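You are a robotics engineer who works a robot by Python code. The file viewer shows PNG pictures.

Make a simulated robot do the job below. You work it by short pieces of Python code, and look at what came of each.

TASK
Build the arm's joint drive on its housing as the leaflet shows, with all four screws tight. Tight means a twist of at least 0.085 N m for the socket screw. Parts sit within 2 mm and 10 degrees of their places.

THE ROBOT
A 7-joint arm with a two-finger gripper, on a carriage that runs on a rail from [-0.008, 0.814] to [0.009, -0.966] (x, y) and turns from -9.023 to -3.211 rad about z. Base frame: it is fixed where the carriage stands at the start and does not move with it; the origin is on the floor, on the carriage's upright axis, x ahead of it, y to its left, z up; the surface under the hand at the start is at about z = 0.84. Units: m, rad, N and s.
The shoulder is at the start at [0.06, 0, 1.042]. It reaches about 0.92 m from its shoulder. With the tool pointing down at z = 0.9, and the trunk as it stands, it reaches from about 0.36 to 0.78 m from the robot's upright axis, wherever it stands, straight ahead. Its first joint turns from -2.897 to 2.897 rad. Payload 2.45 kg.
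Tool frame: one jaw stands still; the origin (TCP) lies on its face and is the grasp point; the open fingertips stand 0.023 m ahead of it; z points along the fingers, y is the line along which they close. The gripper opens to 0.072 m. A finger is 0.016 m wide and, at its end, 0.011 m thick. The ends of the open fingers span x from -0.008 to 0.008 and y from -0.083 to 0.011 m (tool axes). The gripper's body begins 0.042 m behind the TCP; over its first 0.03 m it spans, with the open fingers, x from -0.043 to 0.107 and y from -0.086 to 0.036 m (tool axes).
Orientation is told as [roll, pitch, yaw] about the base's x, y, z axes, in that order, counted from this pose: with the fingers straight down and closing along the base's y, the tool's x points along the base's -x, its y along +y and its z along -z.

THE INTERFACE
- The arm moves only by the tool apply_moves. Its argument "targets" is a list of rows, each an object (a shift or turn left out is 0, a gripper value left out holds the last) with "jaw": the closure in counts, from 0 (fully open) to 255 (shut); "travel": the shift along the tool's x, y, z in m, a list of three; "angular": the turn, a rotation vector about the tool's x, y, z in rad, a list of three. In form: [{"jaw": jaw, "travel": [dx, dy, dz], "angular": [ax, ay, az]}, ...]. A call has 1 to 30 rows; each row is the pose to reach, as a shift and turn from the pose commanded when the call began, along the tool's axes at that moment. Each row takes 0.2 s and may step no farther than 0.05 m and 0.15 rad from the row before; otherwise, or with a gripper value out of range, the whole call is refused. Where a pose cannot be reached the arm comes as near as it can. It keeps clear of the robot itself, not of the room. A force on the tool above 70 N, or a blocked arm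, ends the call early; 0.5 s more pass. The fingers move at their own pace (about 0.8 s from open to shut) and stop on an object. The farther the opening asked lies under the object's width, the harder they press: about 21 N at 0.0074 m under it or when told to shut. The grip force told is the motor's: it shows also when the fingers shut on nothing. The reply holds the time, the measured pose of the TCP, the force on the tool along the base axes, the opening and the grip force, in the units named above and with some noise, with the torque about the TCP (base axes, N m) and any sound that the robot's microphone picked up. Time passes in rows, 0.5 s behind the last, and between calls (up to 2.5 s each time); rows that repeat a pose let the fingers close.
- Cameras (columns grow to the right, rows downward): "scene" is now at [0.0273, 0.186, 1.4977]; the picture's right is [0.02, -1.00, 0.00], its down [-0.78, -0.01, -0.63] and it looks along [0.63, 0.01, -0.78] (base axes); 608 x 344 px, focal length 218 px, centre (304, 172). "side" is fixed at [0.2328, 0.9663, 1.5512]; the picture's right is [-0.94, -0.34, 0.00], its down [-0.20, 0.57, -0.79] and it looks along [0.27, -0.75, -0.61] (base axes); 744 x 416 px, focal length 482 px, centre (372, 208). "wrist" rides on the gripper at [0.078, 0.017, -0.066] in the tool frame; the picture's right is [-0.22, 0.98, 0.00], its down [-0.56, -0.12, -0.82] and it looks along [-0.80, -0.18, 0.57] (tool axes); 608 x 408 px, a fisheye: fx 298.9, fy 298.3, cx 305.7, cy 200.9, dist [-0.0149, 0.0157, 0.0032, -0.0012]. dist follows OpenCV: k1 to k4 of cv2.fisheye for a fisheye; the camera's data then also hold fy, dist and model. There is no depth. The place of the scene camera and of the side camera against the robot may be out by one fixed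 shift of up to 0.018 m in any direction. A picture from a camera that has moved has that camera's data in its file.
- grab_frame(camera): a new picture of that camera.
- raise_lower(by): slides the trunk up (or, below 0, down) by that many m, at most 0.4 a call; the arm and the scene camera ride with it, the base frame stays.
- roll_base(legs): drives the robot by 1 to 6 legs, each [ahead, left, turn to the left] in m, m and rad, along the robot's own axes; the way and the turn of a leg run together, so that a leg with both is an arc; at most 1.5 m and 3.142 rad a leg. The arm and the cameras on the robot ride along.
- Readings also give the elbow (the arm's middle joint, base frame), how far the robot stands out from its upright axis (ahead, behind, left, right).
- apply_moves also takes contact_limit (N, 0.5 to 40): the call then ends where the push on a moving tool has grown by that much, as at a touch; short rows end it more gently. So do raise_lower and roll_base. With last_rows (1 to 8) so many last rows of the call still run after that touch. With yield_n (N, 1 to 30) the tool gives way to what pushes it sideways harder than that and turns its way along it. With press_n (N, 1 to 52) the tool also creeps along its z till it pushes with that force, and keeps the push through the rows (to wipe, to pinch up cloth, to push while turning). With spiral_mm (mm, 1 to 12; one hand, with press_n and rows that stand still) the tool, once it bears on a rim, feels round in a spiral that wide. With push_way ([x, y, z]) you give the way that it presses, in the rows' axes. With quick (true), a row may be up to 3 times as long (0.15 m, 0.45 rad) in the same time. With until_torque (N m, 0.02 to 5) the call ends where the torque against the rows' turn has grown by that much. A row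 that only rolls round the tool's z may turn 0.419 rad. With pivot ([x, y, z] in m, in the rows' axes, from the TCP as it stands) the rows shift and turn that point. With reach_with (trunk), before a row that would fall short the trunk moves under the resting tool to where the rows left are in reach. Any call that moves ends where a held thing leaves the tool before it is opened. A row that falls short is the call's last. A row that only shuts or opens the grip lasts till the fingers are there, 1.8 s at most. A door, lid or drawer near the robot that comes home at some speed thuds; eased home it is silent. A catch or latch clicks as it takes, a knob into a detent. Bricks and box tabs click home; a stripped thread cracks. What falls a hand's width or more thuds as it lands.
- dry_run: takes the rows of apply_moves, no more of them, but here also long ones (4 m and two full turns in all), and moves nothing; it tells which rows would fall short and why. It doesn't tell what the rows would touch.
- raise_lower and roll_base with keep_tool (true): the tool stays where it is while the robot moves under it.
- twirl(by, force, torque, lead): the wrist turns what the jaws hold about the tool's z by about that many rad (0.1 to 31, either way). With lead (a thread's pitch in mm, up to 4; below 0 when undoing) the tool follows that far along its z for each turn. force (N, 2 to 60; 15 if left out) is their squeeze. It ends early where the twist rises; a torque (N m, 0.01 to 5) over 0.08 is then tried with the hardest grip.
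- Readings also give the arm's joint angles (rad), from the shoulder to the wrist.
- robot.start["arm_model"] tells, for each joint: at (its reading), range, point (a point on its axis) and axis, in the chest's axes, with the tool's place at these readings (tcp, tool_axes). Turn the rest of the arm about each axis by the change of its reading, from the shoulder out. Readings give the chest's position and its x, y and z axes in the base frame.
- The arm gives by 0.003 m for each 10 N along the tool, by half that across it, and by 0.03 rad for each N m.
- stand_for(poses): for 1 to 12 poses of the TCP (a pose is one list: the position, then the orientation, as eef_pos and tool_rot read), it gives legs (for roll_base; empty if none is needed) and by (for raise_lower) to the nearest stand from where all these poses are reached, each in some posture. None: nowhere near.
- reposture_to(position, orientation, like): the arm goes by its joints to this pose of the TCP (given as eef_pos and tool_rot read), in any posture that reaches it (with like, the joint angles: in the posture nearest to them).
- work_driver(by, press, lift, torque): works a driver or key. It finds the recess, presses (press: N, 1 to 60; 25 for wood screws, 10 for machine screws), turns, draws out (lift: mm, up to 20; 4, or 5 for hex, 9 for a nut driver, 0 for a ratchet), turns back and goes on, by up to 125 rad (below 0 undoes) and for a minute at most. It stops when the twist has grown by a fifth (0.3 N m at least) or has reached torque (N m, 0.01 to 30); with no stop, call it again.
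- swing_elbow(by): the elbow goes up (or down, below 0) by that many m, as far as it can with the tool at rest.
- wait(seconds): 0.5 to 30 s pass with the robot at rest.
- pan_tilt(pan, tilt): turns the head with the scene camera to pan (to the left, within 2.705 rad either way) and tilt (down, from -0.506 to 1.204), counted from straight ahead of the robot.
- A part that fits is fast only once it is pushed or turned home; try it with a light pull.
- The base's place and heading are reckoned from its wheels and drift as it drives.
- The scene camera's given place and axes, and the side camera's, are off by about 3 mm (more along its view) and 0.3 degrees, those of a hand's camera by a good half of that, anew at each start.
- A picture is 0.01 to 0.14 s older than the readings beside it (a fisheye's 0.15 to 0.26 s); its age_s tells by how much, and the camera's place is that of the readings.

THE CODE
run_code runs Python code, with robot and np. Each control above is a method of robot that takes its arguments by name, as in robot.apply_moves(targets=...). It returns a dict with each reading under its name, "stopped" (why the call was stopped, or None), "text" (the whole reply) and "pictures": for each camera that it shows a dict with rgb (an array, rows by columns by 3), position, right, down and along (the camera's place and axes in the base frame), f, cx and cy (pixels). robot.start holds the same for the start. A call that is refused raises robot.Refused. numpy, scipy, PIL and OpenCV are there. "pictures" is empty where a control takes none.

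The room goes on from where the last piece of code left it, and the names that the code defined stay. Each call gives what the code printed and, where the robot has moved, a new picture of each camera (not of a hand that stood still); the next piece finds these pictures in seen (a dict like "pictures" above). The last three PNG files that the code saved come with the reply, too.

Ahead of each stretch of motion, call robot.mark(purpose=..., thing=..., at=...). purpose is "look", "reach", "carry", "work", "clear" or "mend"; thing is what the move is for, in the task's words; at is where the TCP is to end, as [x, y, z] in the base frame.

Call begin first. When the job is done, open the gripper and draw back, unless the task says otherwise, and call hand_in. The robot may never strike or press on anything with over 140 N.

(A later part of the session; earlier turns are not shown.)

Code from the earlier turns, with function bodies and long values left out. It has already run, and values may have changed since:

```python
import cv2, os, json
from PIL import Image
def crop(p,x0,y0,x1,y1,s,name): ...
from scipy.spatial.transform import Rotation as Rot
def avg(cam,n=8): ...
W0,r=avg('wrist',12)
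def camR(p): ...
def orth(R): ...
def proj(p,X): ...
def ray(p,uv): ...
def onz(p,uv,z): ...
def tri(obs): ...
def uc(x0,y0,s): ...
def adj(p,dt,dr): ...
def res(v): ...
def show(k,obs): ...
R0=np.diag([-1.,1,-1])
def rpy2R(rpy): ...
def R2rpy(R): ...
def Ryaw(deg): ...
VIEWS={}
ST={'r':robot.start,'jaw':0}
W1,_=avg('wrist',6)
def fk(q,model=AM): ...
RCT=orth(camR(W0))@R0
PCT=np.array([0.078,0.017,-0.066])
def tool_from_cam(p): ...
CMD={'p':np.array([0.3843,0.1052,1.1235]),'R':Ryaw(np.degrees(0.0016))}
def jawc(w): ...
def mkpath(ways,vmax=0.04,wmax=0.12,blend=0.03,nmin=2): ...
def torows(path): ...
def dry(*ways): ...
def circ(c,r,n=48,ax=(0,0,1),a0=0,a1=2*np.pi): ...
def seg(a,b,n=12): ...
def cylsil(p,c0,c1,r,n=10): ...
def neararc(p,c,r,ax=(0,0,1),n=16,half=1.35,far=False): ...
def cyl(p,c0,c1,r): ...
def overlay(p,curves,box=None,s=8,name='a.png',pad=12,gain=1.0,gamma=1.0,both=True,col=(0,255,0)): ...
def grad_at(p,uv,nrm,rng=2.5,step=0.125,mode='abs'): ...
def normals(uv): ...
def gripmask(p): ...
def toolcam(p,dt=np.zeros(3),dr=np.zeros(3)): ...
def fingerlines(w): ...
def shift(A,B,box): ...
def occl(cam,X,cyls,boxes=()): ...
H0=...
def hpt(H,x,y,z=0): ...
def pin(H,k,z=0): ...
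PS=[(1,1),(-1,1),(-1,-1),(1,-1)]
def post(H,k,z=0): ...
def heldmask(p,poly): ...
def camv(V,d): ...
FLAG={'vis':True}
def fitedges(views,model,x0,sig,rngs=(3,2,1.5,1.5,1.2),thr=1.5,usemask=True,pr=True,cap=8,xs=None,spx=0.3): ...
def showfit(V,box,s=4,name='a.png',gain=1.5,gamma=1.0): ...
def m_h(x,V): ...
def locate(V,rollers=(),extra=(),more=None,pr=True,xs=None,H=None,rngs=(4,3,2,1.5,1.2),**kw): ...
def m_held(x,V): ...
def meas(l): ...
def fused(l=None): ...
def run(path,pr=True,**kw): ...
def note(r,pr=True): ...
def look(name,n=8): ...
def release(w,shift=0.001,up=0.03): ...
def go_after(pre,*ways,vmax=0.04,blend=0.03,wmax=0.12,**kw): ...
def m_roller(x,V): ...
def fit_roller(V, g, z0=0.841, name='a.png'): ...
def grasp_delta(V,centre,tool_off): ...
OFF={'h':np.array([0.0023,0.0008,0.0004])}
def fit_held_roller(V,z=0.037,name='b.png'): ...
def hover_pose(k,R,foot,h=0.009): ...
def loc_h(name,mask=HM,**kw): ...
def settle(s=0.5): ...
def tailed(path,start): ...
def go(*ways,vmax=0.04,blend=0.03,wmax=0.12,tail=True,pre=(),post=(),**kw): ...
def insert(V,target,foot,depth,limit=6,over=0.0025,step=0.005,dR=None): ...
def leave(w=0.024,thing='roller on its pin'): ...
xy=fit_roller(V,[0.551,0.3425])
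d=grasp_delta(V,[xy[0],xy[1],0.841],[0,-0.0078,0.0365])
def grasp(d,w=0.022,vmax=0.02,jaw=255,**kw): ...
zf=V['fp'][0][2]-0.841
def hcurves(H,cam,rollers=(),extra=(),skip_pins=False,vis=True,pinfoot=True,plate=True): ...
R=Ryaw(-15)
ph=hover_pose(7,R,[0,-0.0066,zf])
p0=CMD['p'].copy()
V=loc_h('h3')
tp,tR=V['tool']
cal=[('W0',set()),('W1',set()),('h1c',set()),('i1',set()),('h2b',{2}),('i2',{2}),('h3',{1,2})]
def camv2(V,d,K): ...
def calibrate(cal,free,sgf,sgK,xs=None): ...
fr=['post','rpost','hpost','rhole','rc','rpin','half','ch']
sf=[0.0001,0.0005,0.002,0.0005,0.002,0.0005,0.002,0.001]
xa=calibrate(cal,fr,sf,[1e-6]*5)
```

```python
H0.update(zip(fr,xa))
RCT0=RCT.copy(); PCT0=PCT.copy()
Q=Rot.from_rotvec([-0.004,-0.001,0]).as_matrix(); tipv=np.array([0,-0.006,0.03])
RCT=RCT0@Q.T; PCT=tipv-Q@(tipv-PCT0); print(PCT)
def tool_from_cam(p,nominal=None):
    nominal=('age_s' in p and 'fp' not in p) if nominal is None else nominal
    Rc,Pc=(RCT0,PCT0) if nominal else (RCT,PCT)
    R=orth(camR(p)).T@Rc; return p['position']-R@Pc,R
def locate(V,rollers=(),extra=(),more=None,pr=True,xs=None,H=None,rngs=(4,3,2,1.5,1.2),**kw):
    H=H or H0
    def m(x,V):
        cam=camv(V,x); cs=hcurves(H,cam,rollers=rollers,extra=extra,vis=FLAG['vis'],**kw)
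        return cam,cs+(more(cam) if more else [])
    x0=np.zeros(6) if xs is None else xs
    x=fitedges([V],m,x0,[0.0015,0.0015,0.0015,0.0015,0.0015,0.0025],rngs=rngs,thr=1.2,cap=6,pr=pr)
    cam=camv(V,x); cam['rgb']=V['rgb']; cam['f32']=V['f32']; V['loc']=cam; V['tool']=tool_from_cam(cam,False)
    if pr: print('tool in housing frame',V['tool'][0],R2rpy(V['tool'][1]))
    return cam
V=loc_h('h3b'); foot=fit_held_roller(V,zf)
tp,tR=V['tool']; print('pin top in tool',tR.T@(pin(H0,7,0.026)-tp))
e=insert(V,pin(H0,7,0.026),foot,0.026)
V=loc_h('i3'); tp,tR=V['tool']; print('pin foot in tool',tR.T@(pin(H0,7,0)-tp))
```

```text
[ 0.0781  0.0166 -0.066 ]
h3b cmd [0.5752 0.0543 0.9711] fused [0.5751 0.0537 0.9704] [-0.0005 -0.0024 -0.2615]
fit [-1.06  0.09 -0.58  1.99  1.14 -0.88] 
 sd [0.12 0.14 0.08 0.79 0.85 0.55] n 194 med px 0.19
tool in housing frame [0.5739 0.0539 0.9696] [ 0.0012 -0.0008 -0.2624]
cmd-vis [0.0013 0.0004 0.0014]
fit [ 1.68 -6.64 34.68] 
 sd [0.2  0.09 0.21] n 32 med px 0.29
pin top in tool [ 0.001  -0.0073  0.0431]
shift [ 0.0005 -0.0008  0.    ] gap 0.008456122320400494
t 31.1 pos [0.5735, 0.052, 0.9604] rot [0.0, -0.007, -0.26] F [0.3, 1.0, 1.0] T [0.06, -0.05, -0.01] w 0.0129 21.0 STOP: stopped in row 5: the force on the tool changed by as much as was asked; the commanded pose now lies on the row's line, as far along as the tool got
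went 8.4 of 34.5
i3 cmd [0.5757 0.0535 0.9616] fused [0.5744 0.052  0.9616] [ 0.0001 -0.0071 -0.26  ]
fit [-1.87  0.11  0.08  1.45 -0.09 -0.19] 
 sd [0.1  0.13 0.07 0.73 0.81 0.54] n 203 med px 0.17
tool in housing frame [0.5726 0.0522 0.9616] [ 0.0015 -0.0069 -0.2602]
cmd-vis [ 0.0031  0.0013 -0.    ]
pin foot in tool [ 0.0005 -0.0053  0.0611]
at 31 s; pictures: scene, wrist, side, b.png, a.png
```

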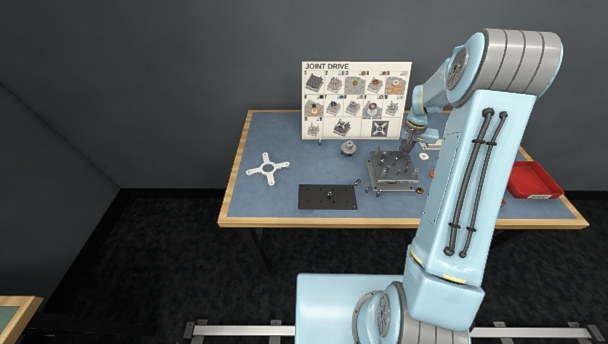

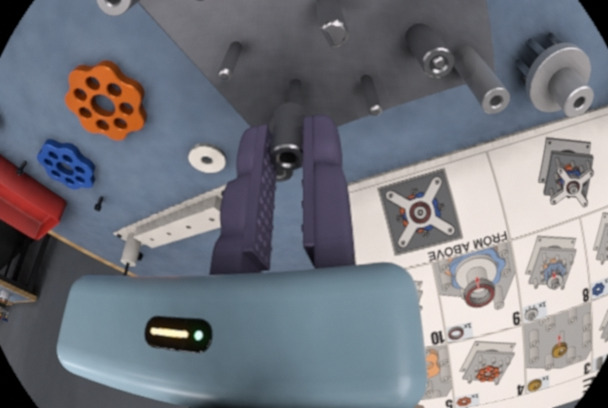

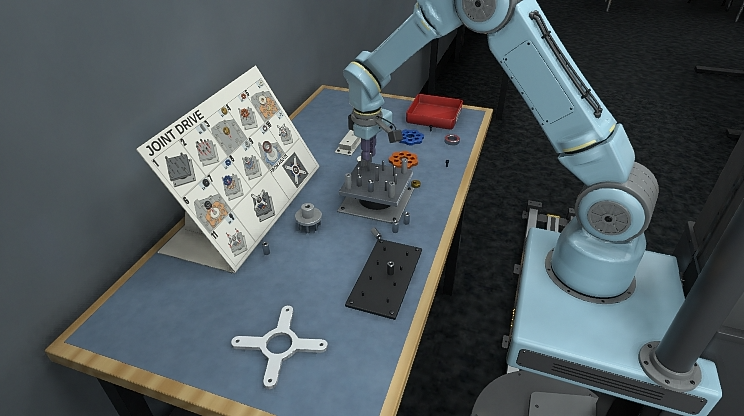

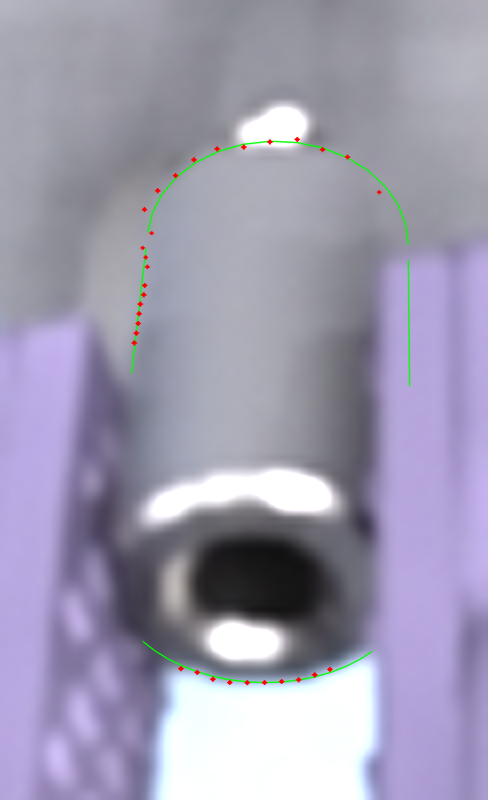

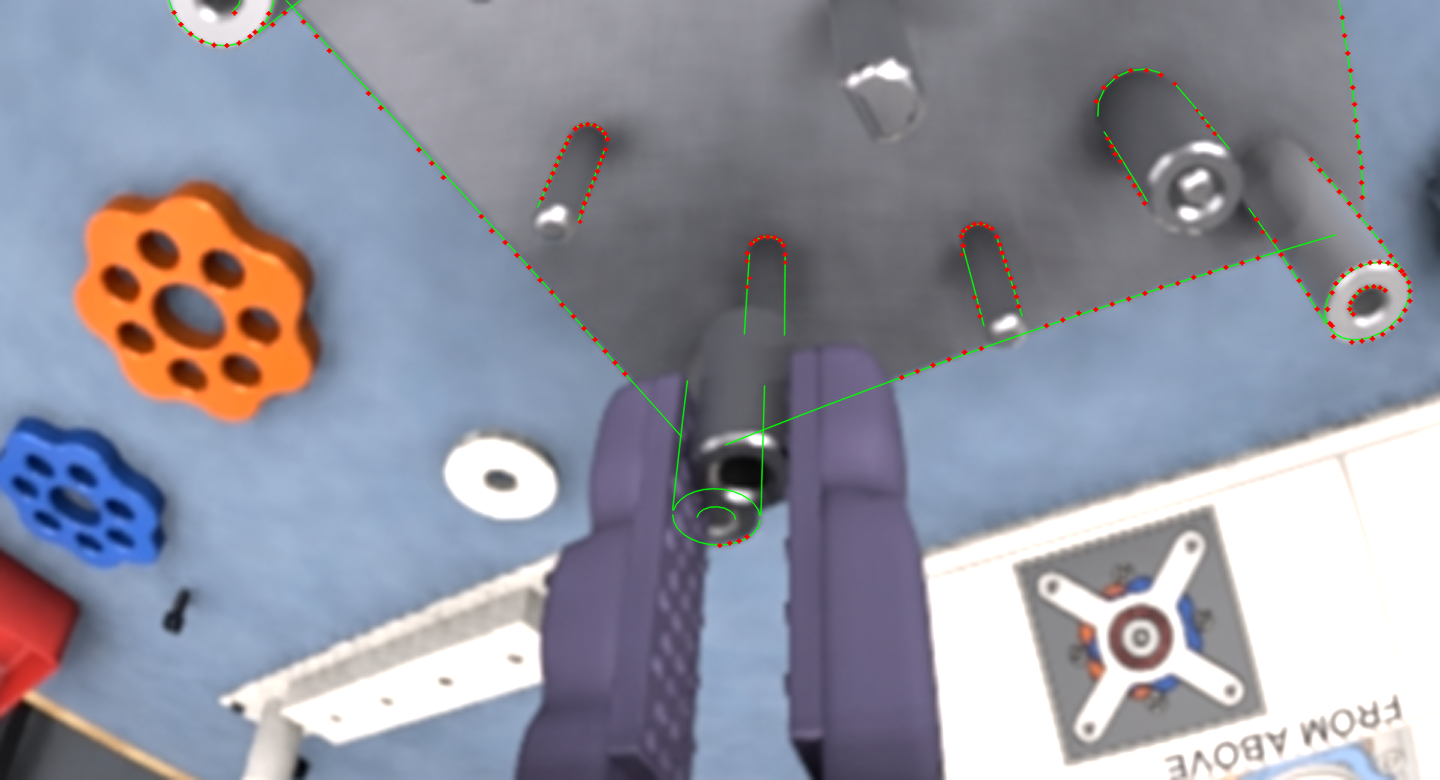

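```python
def reinsert(V,target,foot,depth,limit=10,over=0.003,step=0.005,gain=1.0,lift=0.0005):
    tp,tR=V['tool']; d=np.array(target)-(tp+tR@np.array(foot)); gap=-d[2]; d[2]=0; print('shift',d,'gap',gap); d=d*gain
    assert np.linalg.norm(d)<0.005
    p0=CMD['p'].copy(); R=CMD['R']; j=ST['jaw']
    zs=list(np.arange(0.002,gap+depth-0.002,step))+[gap+depth-0.001,gap+depth+over]
    path=[(p0+d+[0,0,lift],R,j)]+[(p0+d-[0,0,z],R,j) for z in zs]
    z0=fused()[2]; r=run(path,contact_limit=limit); went=z0-fused()[2]; print('went',round(went*1000,1),'of',round((gap+depth)*1000,1))
    return went-(gap+depth)
e=reinsert(V,pin(H0,7,0.026),foot,0.026)
V=loc_h('i3b'); tp,tR=V['tool']; print('pin foot in tool',tR.T@(pin(H0,7,0)-tp))
```

```text
shift [0.0017 0.001  0.    ] gap 0.00039990061647299235
t 33.1 pos [0.5758, 0.0543, 0.9345] rot [0.001, -0.002, -0.267] F [-0.9, 1.6, 7.4] T [0.01, 0.05, -0.01] w 0.0129 20.6 STOP: 
went 26.6 of 26.4
i3b cmd [0.5774 0.0545 0.9322] fused [0.5769 0.054  0.934 ] [ 0.0015 -0.0018 -0.2665]
fit [-2.44 -0.54  1.41 -0.64 -0.94  0.38] 
 sd [0.07 0.09 0.04 0.56 0.63 0.46] n 214 med px 0.19
tool in housing frame [0.5745 0.0535 0.9355] [ 0.0011 -0.0028 -0.2661]
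cmd-vis [ 0.0029  0.001  -0.0034]
pin foot in tool [ 0.0017 -0.007   0.035 ]
at 33 s; pictures: scene, wrist, side, a.png
```

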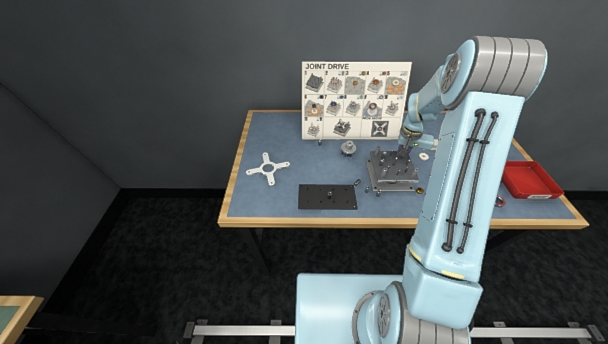

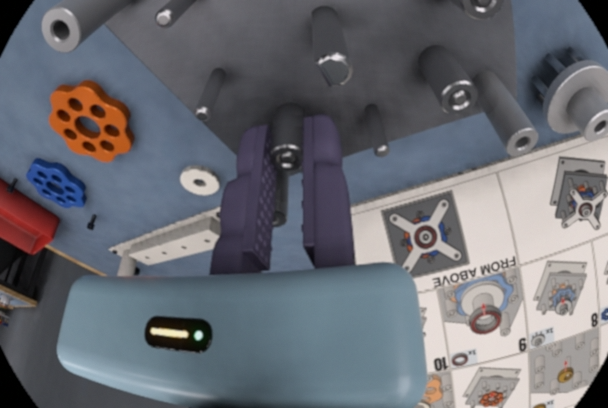

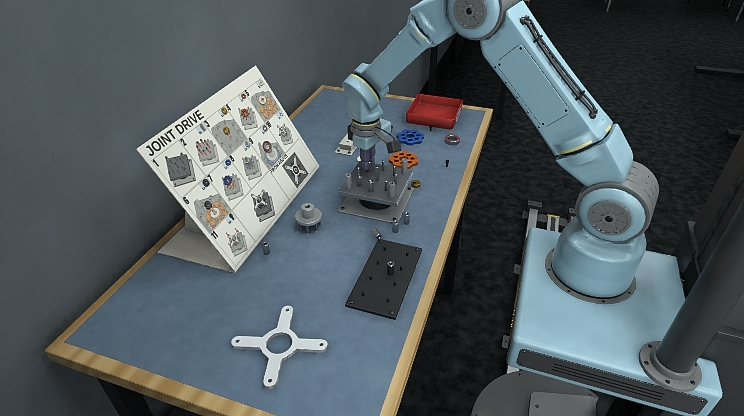

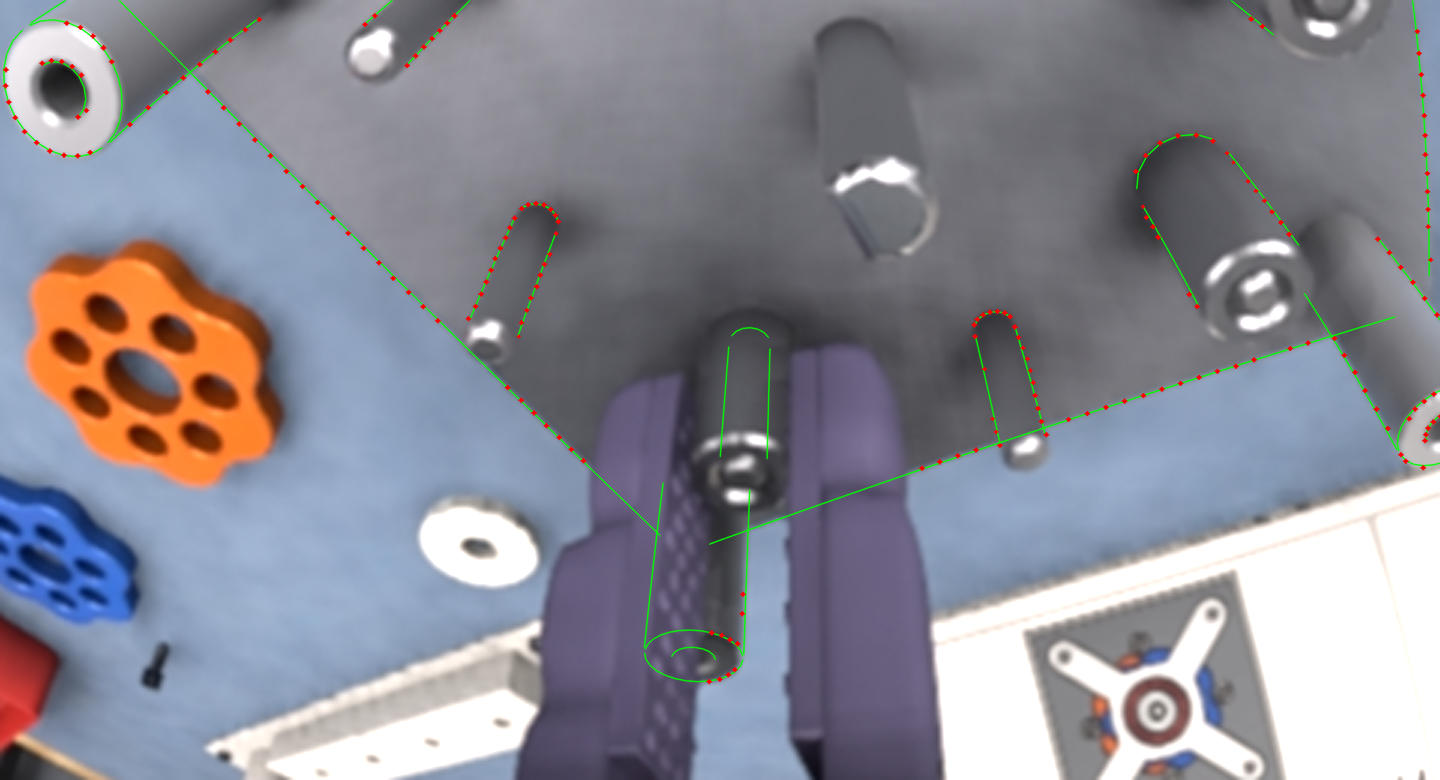

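```python
ROLL={1,2,7}
def leave(w=0.024,thing='roller on its pin',shift=0.001):
    robot.mark(purpose='clear',thing=thing,at=list(CMD['p']+[0,0,0.04]))
    p=CMD['p'].copy(); p[2]=max(p[2],fused()[2]+0.0005)
    return run([(p,CMD['R'],jawc(w)),(p+CMD['R'][:,1]*shift,CMD['R'],jawc(w))])
leave()
robot.mark(purpose='reach',thing='fourth roller',at=[0.699,0.345,0.878])
p0=CMD['p'].copy()
r=go((p0+[0,0,0.055],None),([0.62,0.2,0.99],Ryaw(-7)),([0.69,0.325,0.955],R0),([0.699,0.345,0.915],R0))
V=look('r1a')
xy=fit_roller(V,[0.699,0.3375])
d=grasp_delta(V,[xy[0],xy[1],0.841],[0,-0.0078,0.0365]); print(d)
def leaflet(V,name,u0=0,u1=1,v0=0,v1=1,W=1500):
    TL=np.array([0.8777,0.412,1.1037]);TR=np.array([0.883,-0.0075,1.1034]);BL=np.array([0.7277,0.41,0.8428])
    Hh=int(W*(v1-v0)*0.301/((u1-u0)*0.42)); uu,vv=np.meshgrid(np.linspace(u0,u1,W),np.linspace(v0,v1,Hh))
    X=TL+uu[...,None]*(TR-TL)+vv[...,None]*(BL-TL); q=proj(V,X.reshape(-1,3)).reshape(Hh,W,2).astype(np.float32)
    im=cv2.remap(V['f32'].astype(np.float32),q[...,0],q[...,1],cv2.INTER_CUBIC); im=im+1.0*(im-cv2.GaussianBlur(im,(0,0),W/250/(u1-u0)))
    Image.fromarray(np.clip(im*1.1,0,255).astype(np.uint8)).save(name)
leaflet(VIEWS['h3b'],'b.png',0.3,1,0.05,1,1200); leaflet(VIEWS['h2b'],'c.png',0,0.6,0.05,1,1100)
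```

```text
t 34.0 pos [0.5782, 0.0537, 0.9359] rot [0.001, -0.002, -0.267] F [-0.1, -0.5, -0.3] T [0.01, 0.0, -0.02] w 0.0241 0.0 STOP: 
t 37.2 pos [0.7005, 0.3421, 0.9138] rot [0.0, 0.003, -0.004] F [0.1, -0.9, -0.1] T [0.0, 0.0, -0.01] w 0.0241 0.0 STOP: 
r1a cmd [0.699 0.345 0.915] fused [0.7002 0.344  0.9145] [-0.0005  0.0031 -0.0036]
bore [0.6988 0.3361 0.867 ]
fit [699.98 335.78 841.     6.91  26.05] 
 sd [0.06 0.04 0.05 0.03 0.09] n 47 med px 0.14
[-0.0002 -0.0004 -0.037 ]
at 37 s; pictures: scene, wrist, side, a.png, b.png, c.png
```

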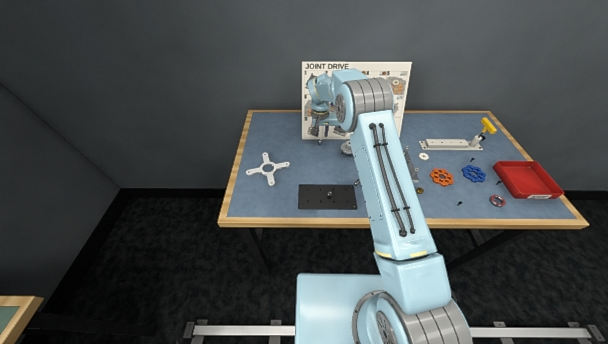

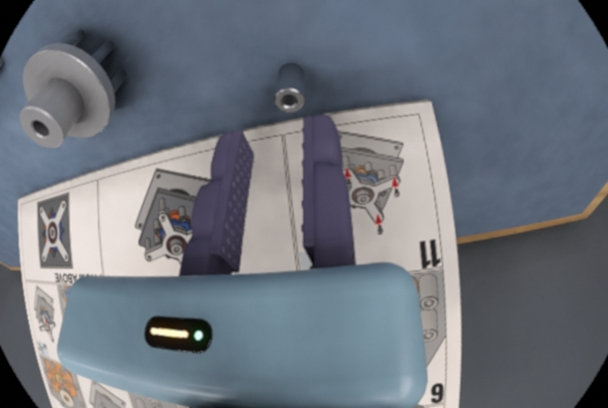

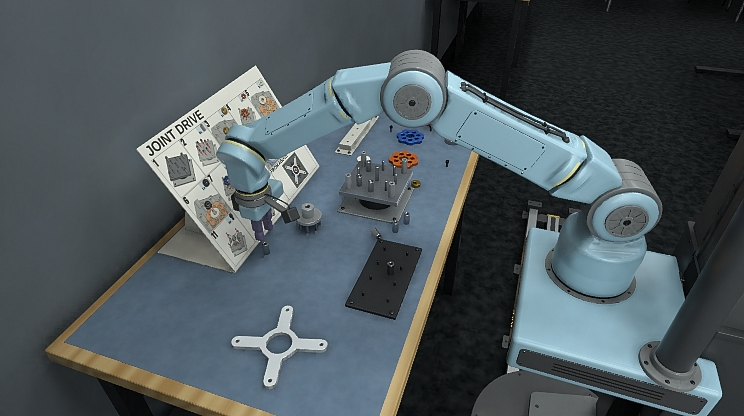

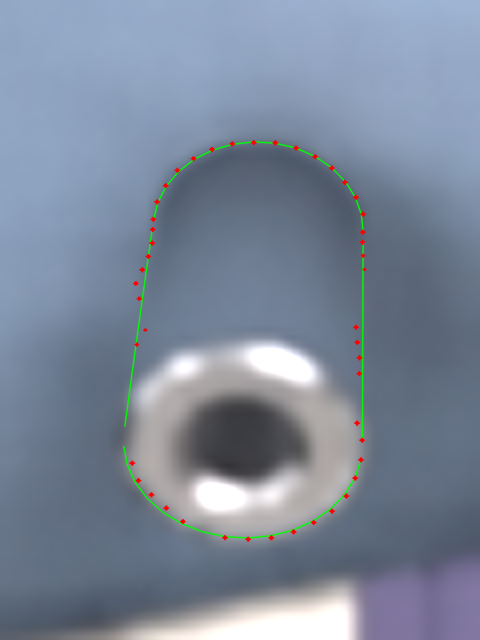

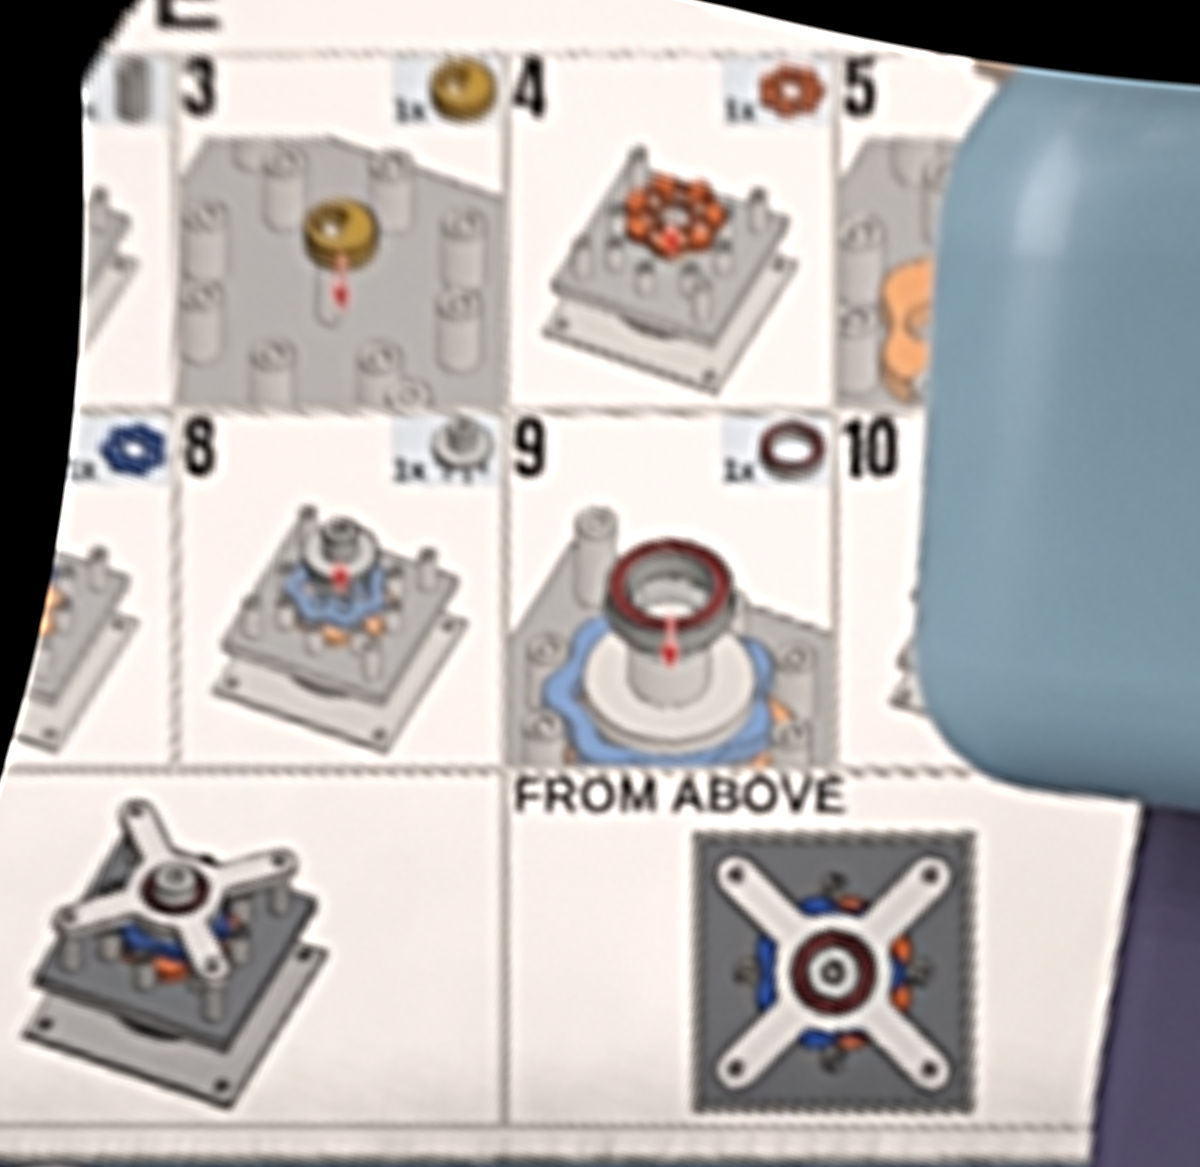

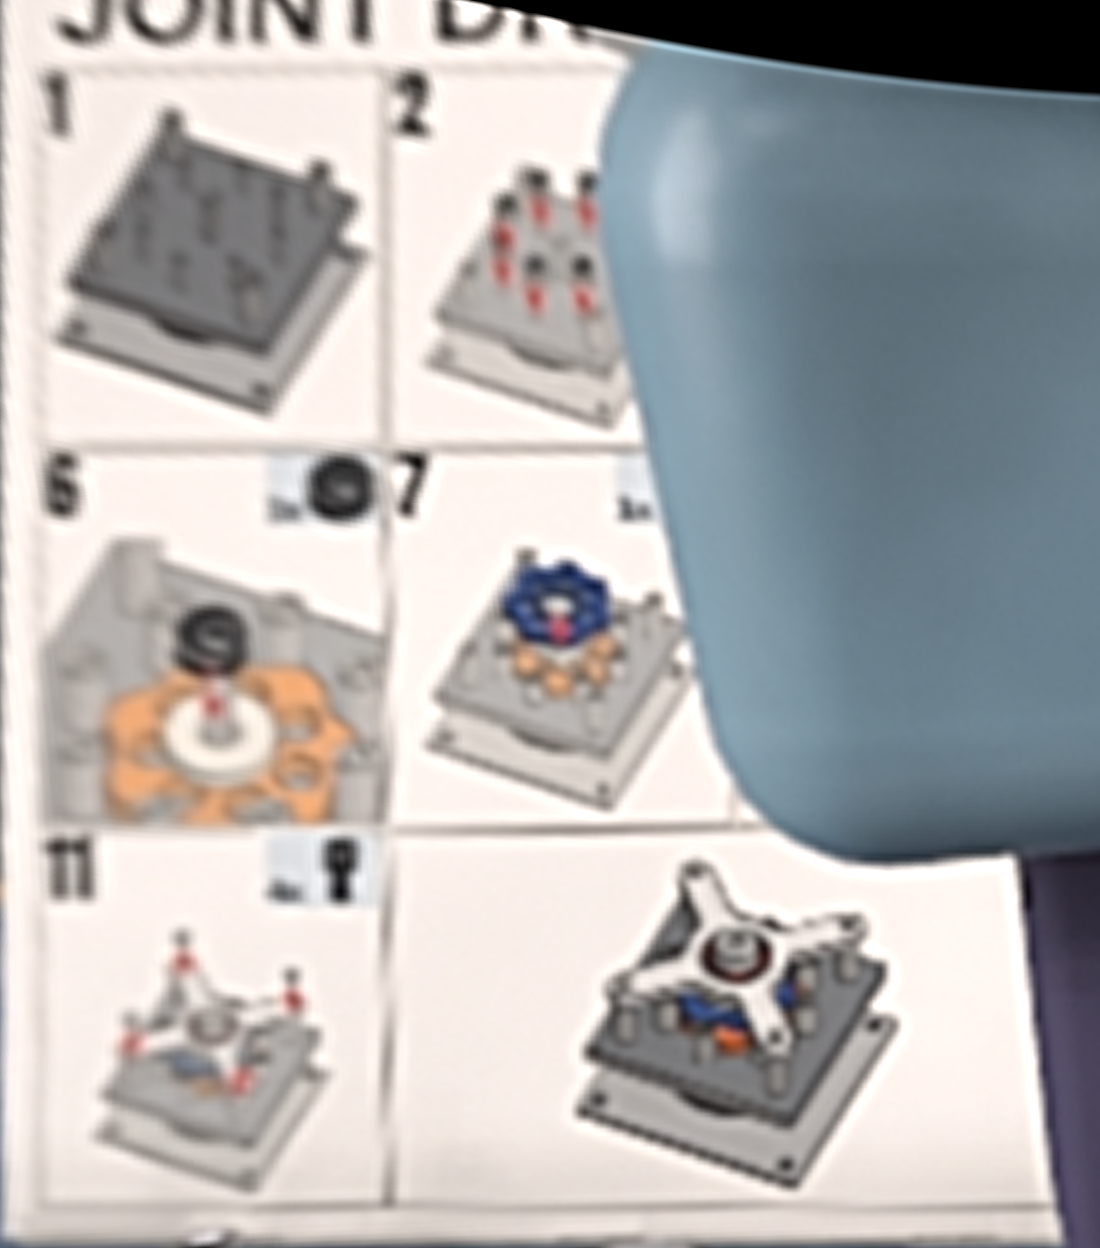

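```python
OFF['h']=np.array([0.0024,0.0008,0.0]); OFF['d']=np.array([0.0027,0.0009,0])
r=grasp(d); V=look('r1b'); zf=V['fp'][0][2]-0.841
R=Ryaw(15); robot.mark(purpose='carry',thing='roller onto its pin',at=list(hover_pose(5,R,[0,-0.0066,zf],-0.026)))
ph=hover_pose(5,R,[0,-0.0066,zf],0.007); p0=CMD['p'].copy()
r=go((p0+[-0.004,0,0.05],None),([0.65,0.28,0.995],Ryaw(3)),(ph+[0.012,0.016,0.026],R),(ph+[0,0,0.014],R),(ph,R),blend=0.02)
V=loc_h('h4'); foot=fit_held_roller(V,zf)
tp,tR=V['tool']; print('pin top in tool',tR.T@(pin(H0,5,0.026)-tp),zf)
```

```text
t 38.9 pos [0.6996, 0.3439, 0.8774] rot [0.0, 0.003, -0.004] F [-0.1, -0.7, 0.3] T [0.0, 0.0, 0.01] w 0.0128 21.1 STOP: 
   | mean force: [-0.23, -0.16, -0.05]
r1b cmd [0.6988 0.3446 0.878 ] fused [0.6995 0.3449 0.8782] [-0.0001  0.0023 -0.0037]
t 42.3 pos [0.5076, 0.0516, 0.9684] rot [0.0, 0.001, 0.256] F [0.0, 1.1, -0.9] T [-0.01, -0.02, -0.01] w 0.0128 21.0 STOP: 
h4 cmd [0.5075 0.0537 0.9707] fused [0.5073 0.0529 0.9703] [ 0.0013 -0.0002  0.2569]
fit [-1.7  -0.65  0.93  0.91 -2.17  0.9 ] 
 sd [0.06 0.1  0.07 0.6  0.5  0.39] n 327 med px 0.21
tool in housing frame [0.5058 0.0523 0.9714] [ 0.0017 -0.0026  0.2578]
cmd-vis [ 0.0018  0.0014 -0.0007]
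fit [-0.41 -6.82 37.09] 
 sd [0.19 0.09 0.21] n 30 med px 0.19
pin top in tool [ 0.0006 -0.0059  0.0449] 0.037179366221978594
at 42 s; pictures: scene, wrist, side, a.png, b.png
```

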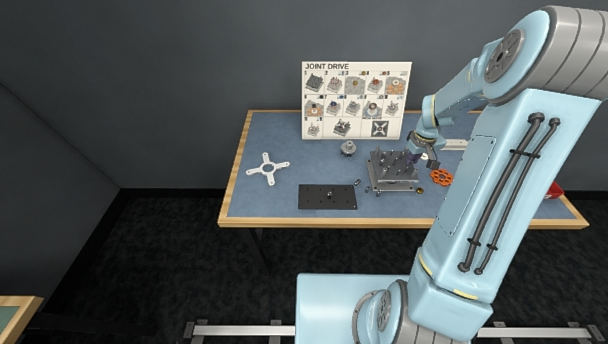

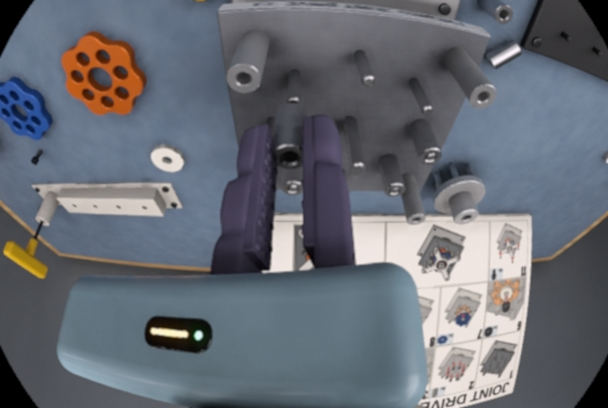

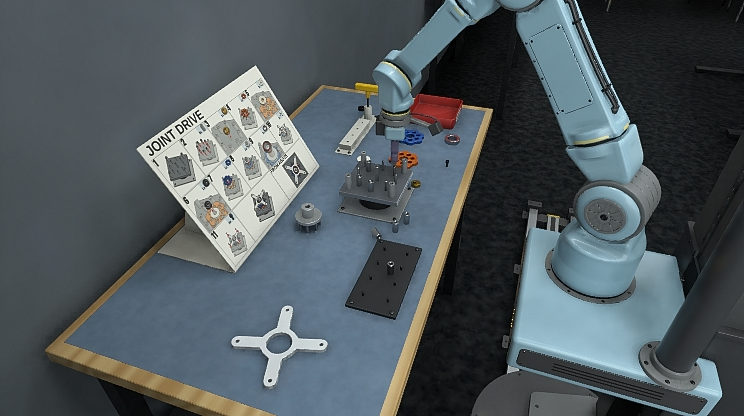

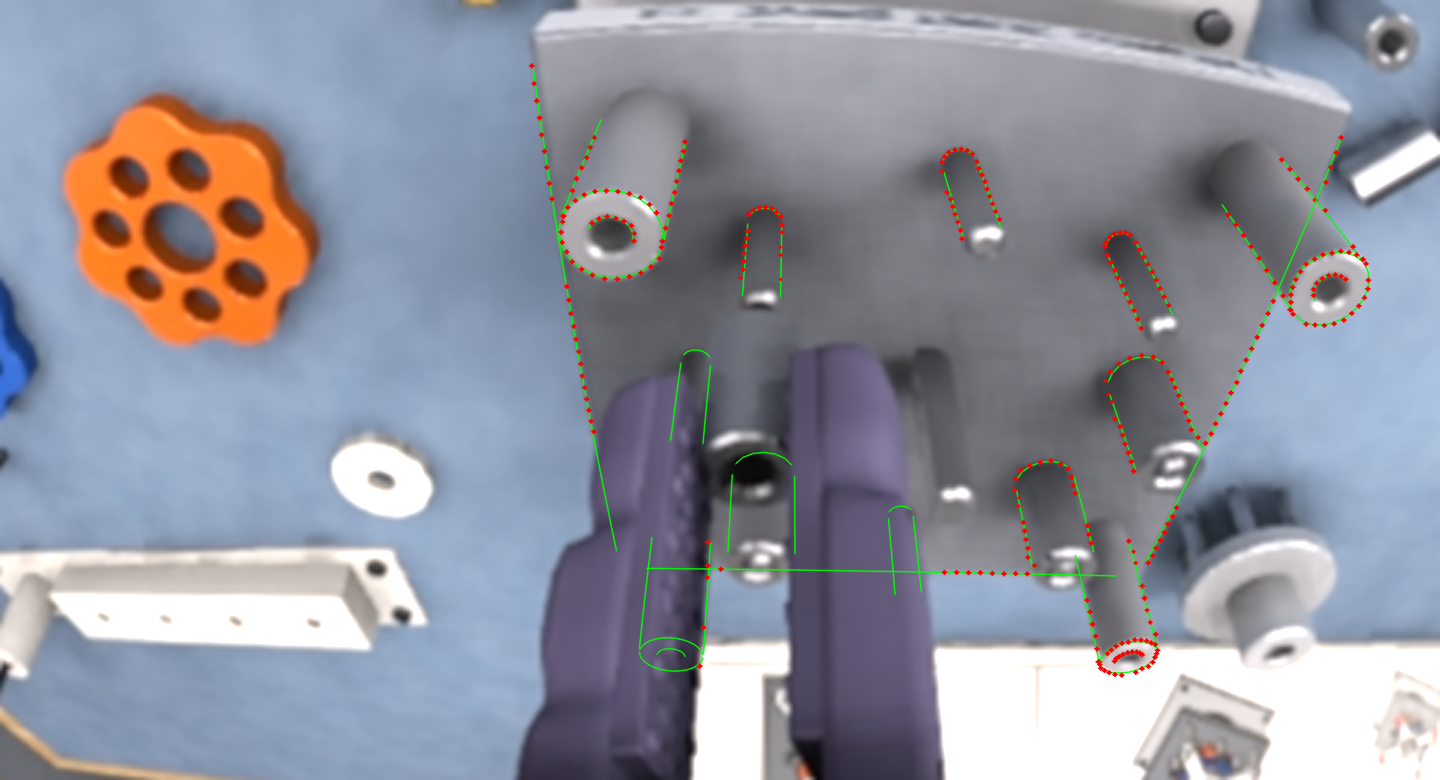

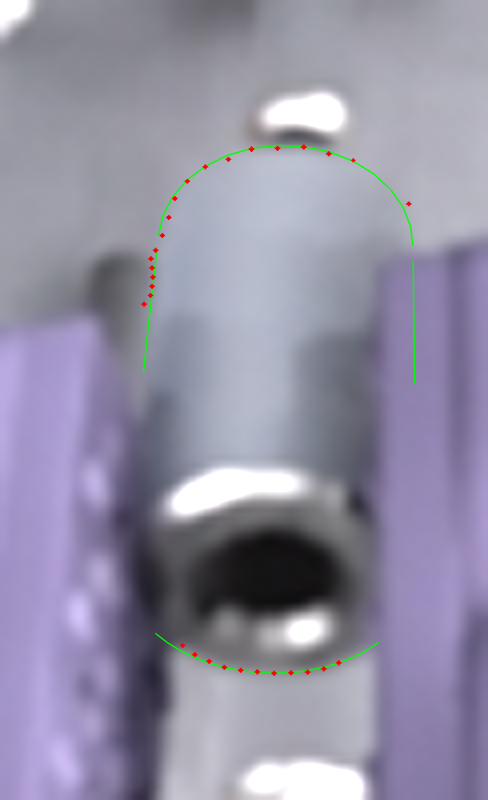

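```python
def insert(V,target,foot,depth,limit=10,over=0.002,step=0.005,dR=None,blend=0.5):
    tp,tR=V['tool']; d=np.array(target)-(tp+tR@np.array(foot)); gap=-d[2]
    d=d+blend*(OFF['d']-(CMD['p']-tp)); d[2]=0; print('shift',d,'gap',gap)
    assert np.linalg.norm(d)<0.006 and gap>0.002
    p0=CMD['p'].copy(); R=CMD['R'] if dR is None else dR@CMD['R']; j=ST['jaw']
    zs=list(np.arange(gap*0.7+step,gap+depth-0.002,step))+[gap+depth-0.001,gap+depth+over]
    path=[(p0+d*0.7-[0,0,gap*0.3],R,j),(p0+d-[0,0,gap*0.7],R,j)]+[(p0+d-[0,0,z],R,j) for z in zs]
    z0=fused()[2]; r=run(path,contact_limit=limit); went=z0-fused()[2]; print('went',round(went*1000,1),'of',round((gap+depth)*1000,1))
    return went-(gap+depth)
e=insert(V,pin(H0,5,0.026),foot,0.026)
V=loc_h('i4'); tp,tR=V['tool']; print('pin foot in tool',tR.T@(pin(H0,5,0)-tp))
```

```text
shift [-0.0007  0.0004  0.    ] gap 0.007792887933559478
t 44.8 pos [0.5069, 0.0527, 0.9373] rot [-0.001, 0.002, 0.254] F [-4.4, -2.0, 0.3] T [-0.04, -0.01, -0.07] w 0.0128 20.7 STOP: stopped in row 9: the force on the tool changed by as much as was asked; the commanded pose now lies on the row's line, as far along as the tool got
went 31.8 of 33.8
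i4 cmd [0.5069 0.0541 0.9382] fused [0.5067 0.0537 0.9382] [0.0004 0.0001 0.2548]
fit [-2.03 -0.87 -0.18  0.85 -1.19  2.58] 
 sd [0.05 0.08 0.05 0.55 0.5  0.42] n 265 med px 0.21
tool in housing frame [0.5047 0.0531 0.9381] [ 0.0009 -0.0013  0.2574]
cmd-vis [0.0021 0.001  0.0001]
pin foot in tool [-0.0003 -0.0069  0.0376]
at 45 s; pictures: scene, wrist, side, a.png
```

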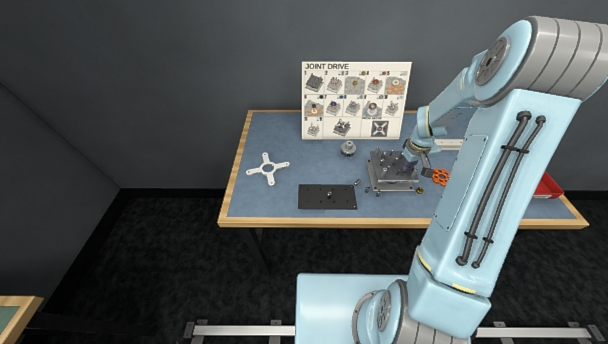

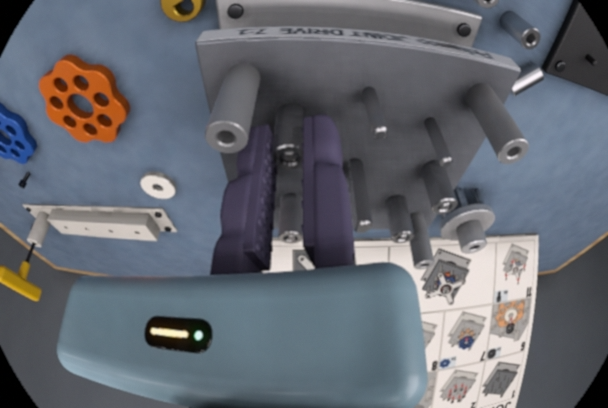

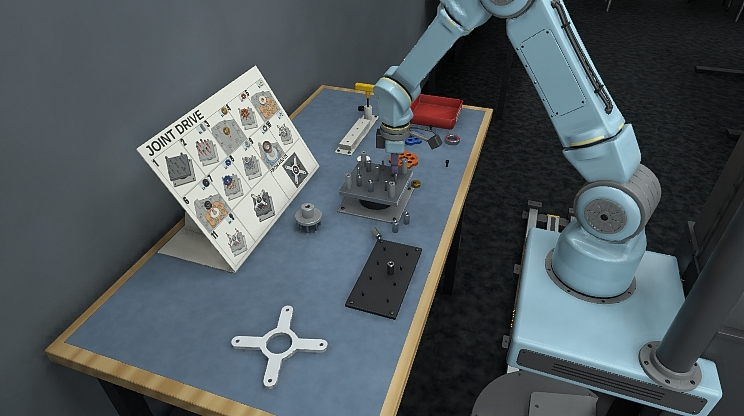

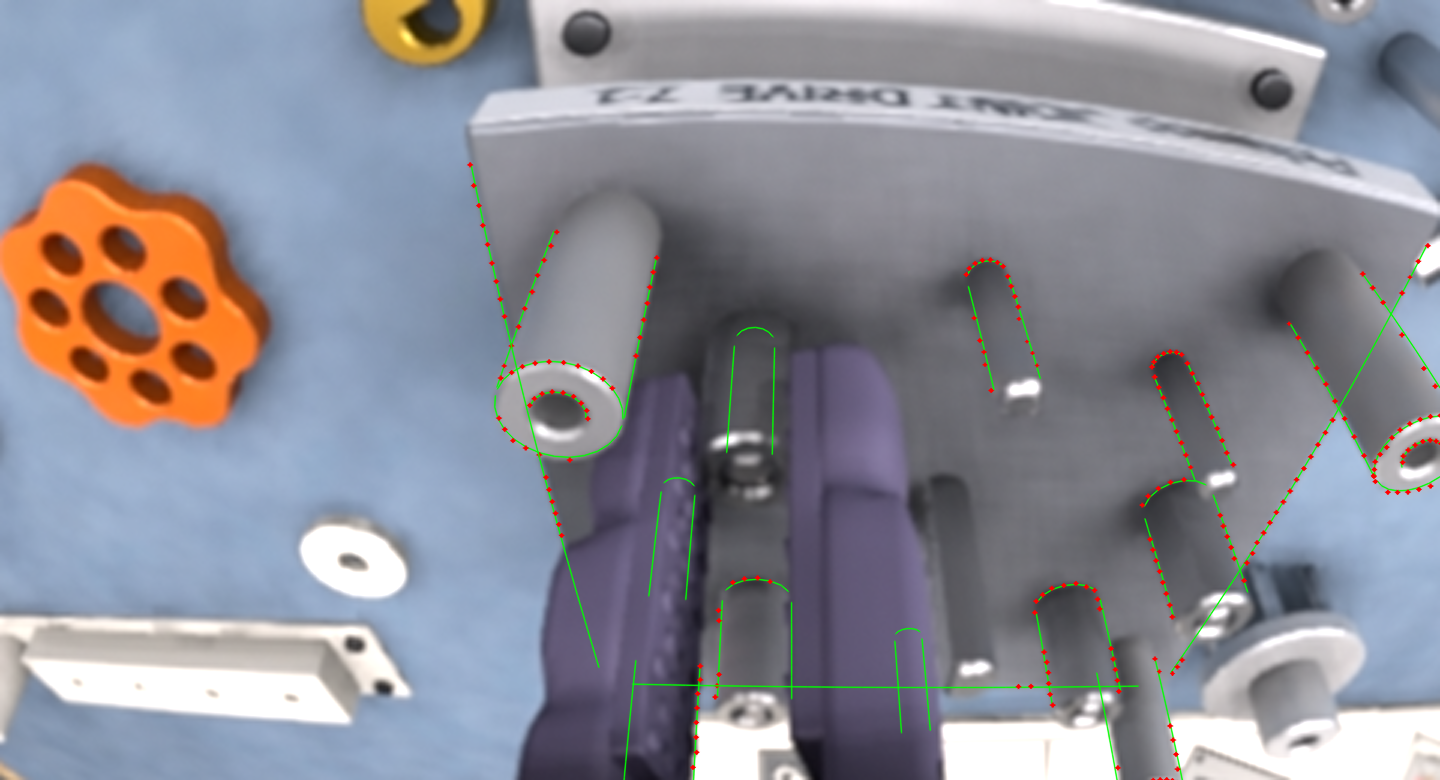

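```python
ROLL={1,2,7,5}
leave()
robot.mark(purpose='reach',thing='fifth roller',at=[0.430,0.319,0.884])
p0=CMD['p'].copy()
r=go((p0+[0,0,0.052],None),([0.46,0.18,0.985],Ryaw(8)),([0.431,0.305,0.955],R0),([0.430,0.319,0.921],R0))
V=look('r8a')
xy=fit_roller(V,[0.430,0.3115],z0=0.847)
d=grasp_delta(V,[xy[0],xy[1],0.847],[0,-0.0078,0.0365]); print(d)
crop(V,60,100,230,280,6,'b.png')
```

```text
t 46.4 pos [0.5059, 0.054, 0.9375] rot [0.0, 0.001, 0.256] F [0.6, -1.0, 1.1] T [-0.02, -0.01, 0.02] w 0.0238 0.1 STOP: 
t 49.3 pos [0.4315, 0.3188, 0.9203] rot [-0.002, -0.002, -0.001] F [-0.3, 0.4, 0.2] T [0.0, -0.01, 0.02] w 0.0238 0.0 STOP: 
r8a cmd [0.43  0.319 0.921] fused [0.4308 0.3191 0.9208] [-0.0019 -0.0017 -0.0008]
bore [0.4302 0.3117 0.873 ]
fit [431.14 311.53 847.     6.91  26.03] 
 sd [0.1  0.05 0.05 0.03 0.1 ] n 42 med px 0.18
[ 0.0003  0.0002 -0.0373]
at 49 s; pictures: scene, wrist, side, a.png, b.png
```

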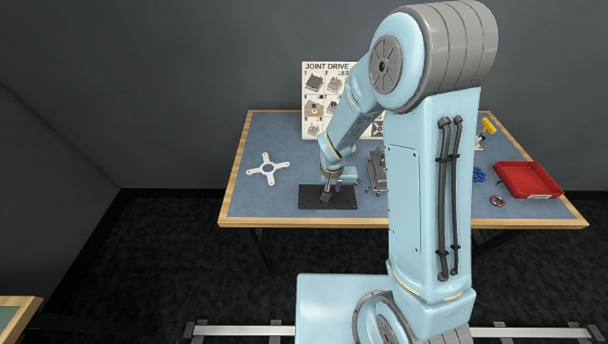

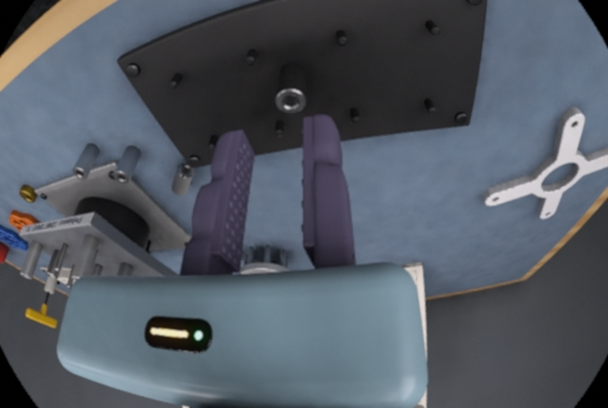

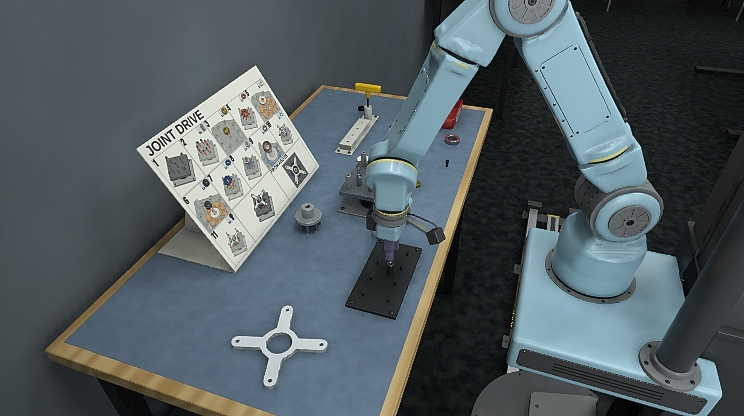

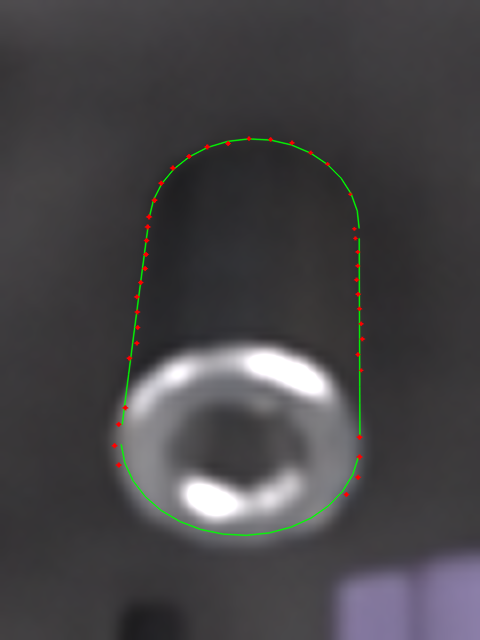

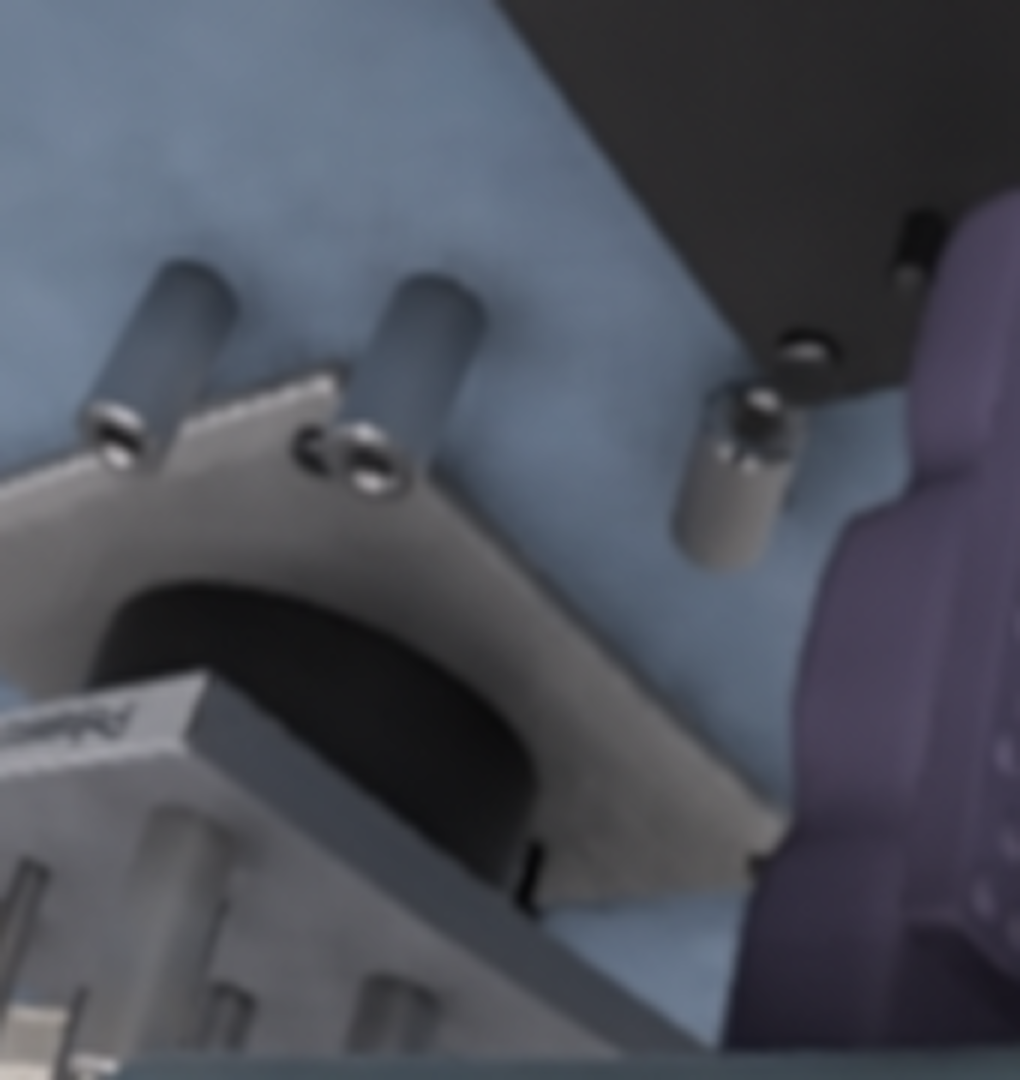

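```python
r=grasp(d); V=look('r8b'); zf=V['fp'][0][2]-0.847
R=Ryaw(-15); robot.mark(purpose='carry',thing='roller onto its pin',at=list(hover_pose(3,R,[0,-0.0066,zf],-0.026)))
ph=hover_pose(3,R,[0,-0.0066,zf],0.007); p0=CMD['p'].copy()
r=go((p0+[0,0,0.05],None),([0.46,0.235,0.995],Ryaw(-6)),(ph+[-0.008,0.018,0.026],R),(ph+[0,0,0.014],R),(ph,R),blend=0.02)
V=loc_h('h5'); foot=fit_held_roller(V,zf)
tp,tR=V['tool']; print('pin top in tool',tR.T@(pin(H0,3,0.026)-tp),zf)
```

```text
t 51.0 pos [0.4306, 0.3185, 0.8818] rot [0.0, -0.003, -0.003] F [-0.2, 1.1, -0.3] T [0.04, -0.01, 0.01] w 0.0126 20.6 STOP: 
   | mean force: [0.22, 0.31, 2.95]
r8b cmd [0.4303 0.3192 0.8837] fused [0.4306 0.3194 0.8831] [ 0.0006 -0.0031 -0.0019]
t 53.6 pos [0.5083, 0.1161, 0.9701] rot [-0.005, 0.003, -0.263] F [0.3, -0.3, -1.2] T [0.01, -0.03, -0.01] w 0.0126 21.3 STOP: 
h5 cmd [0.5104 0.118  0.9696] fused [0.5094 0.1171 0.97  ] [-0.0036  0.0032 -0.263 ]
fit [-1.96 -1.16 -0.18  0.15  0.66 -1.1 ] 
 sd [0.06 0.07 0.1  0.54 0.55 0.35] n 286 med px 0.24
tool in housing frame [0.5073 0.1158 0.9697] [-0.0037  0.0039 -0.2641]
cmd-vis [ 0.0031  0.0022 -0.0002]
fit [ 0.93 -6.79 35.59] 
 sd [0.28 0.11 0.28] n 21 med px 0.23
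pin top in tool [-0.0005 -0.0049  0.0432] 0.036055628381039706
at 54 s; pictures: scene, wrist, side, a.png, b.png
```

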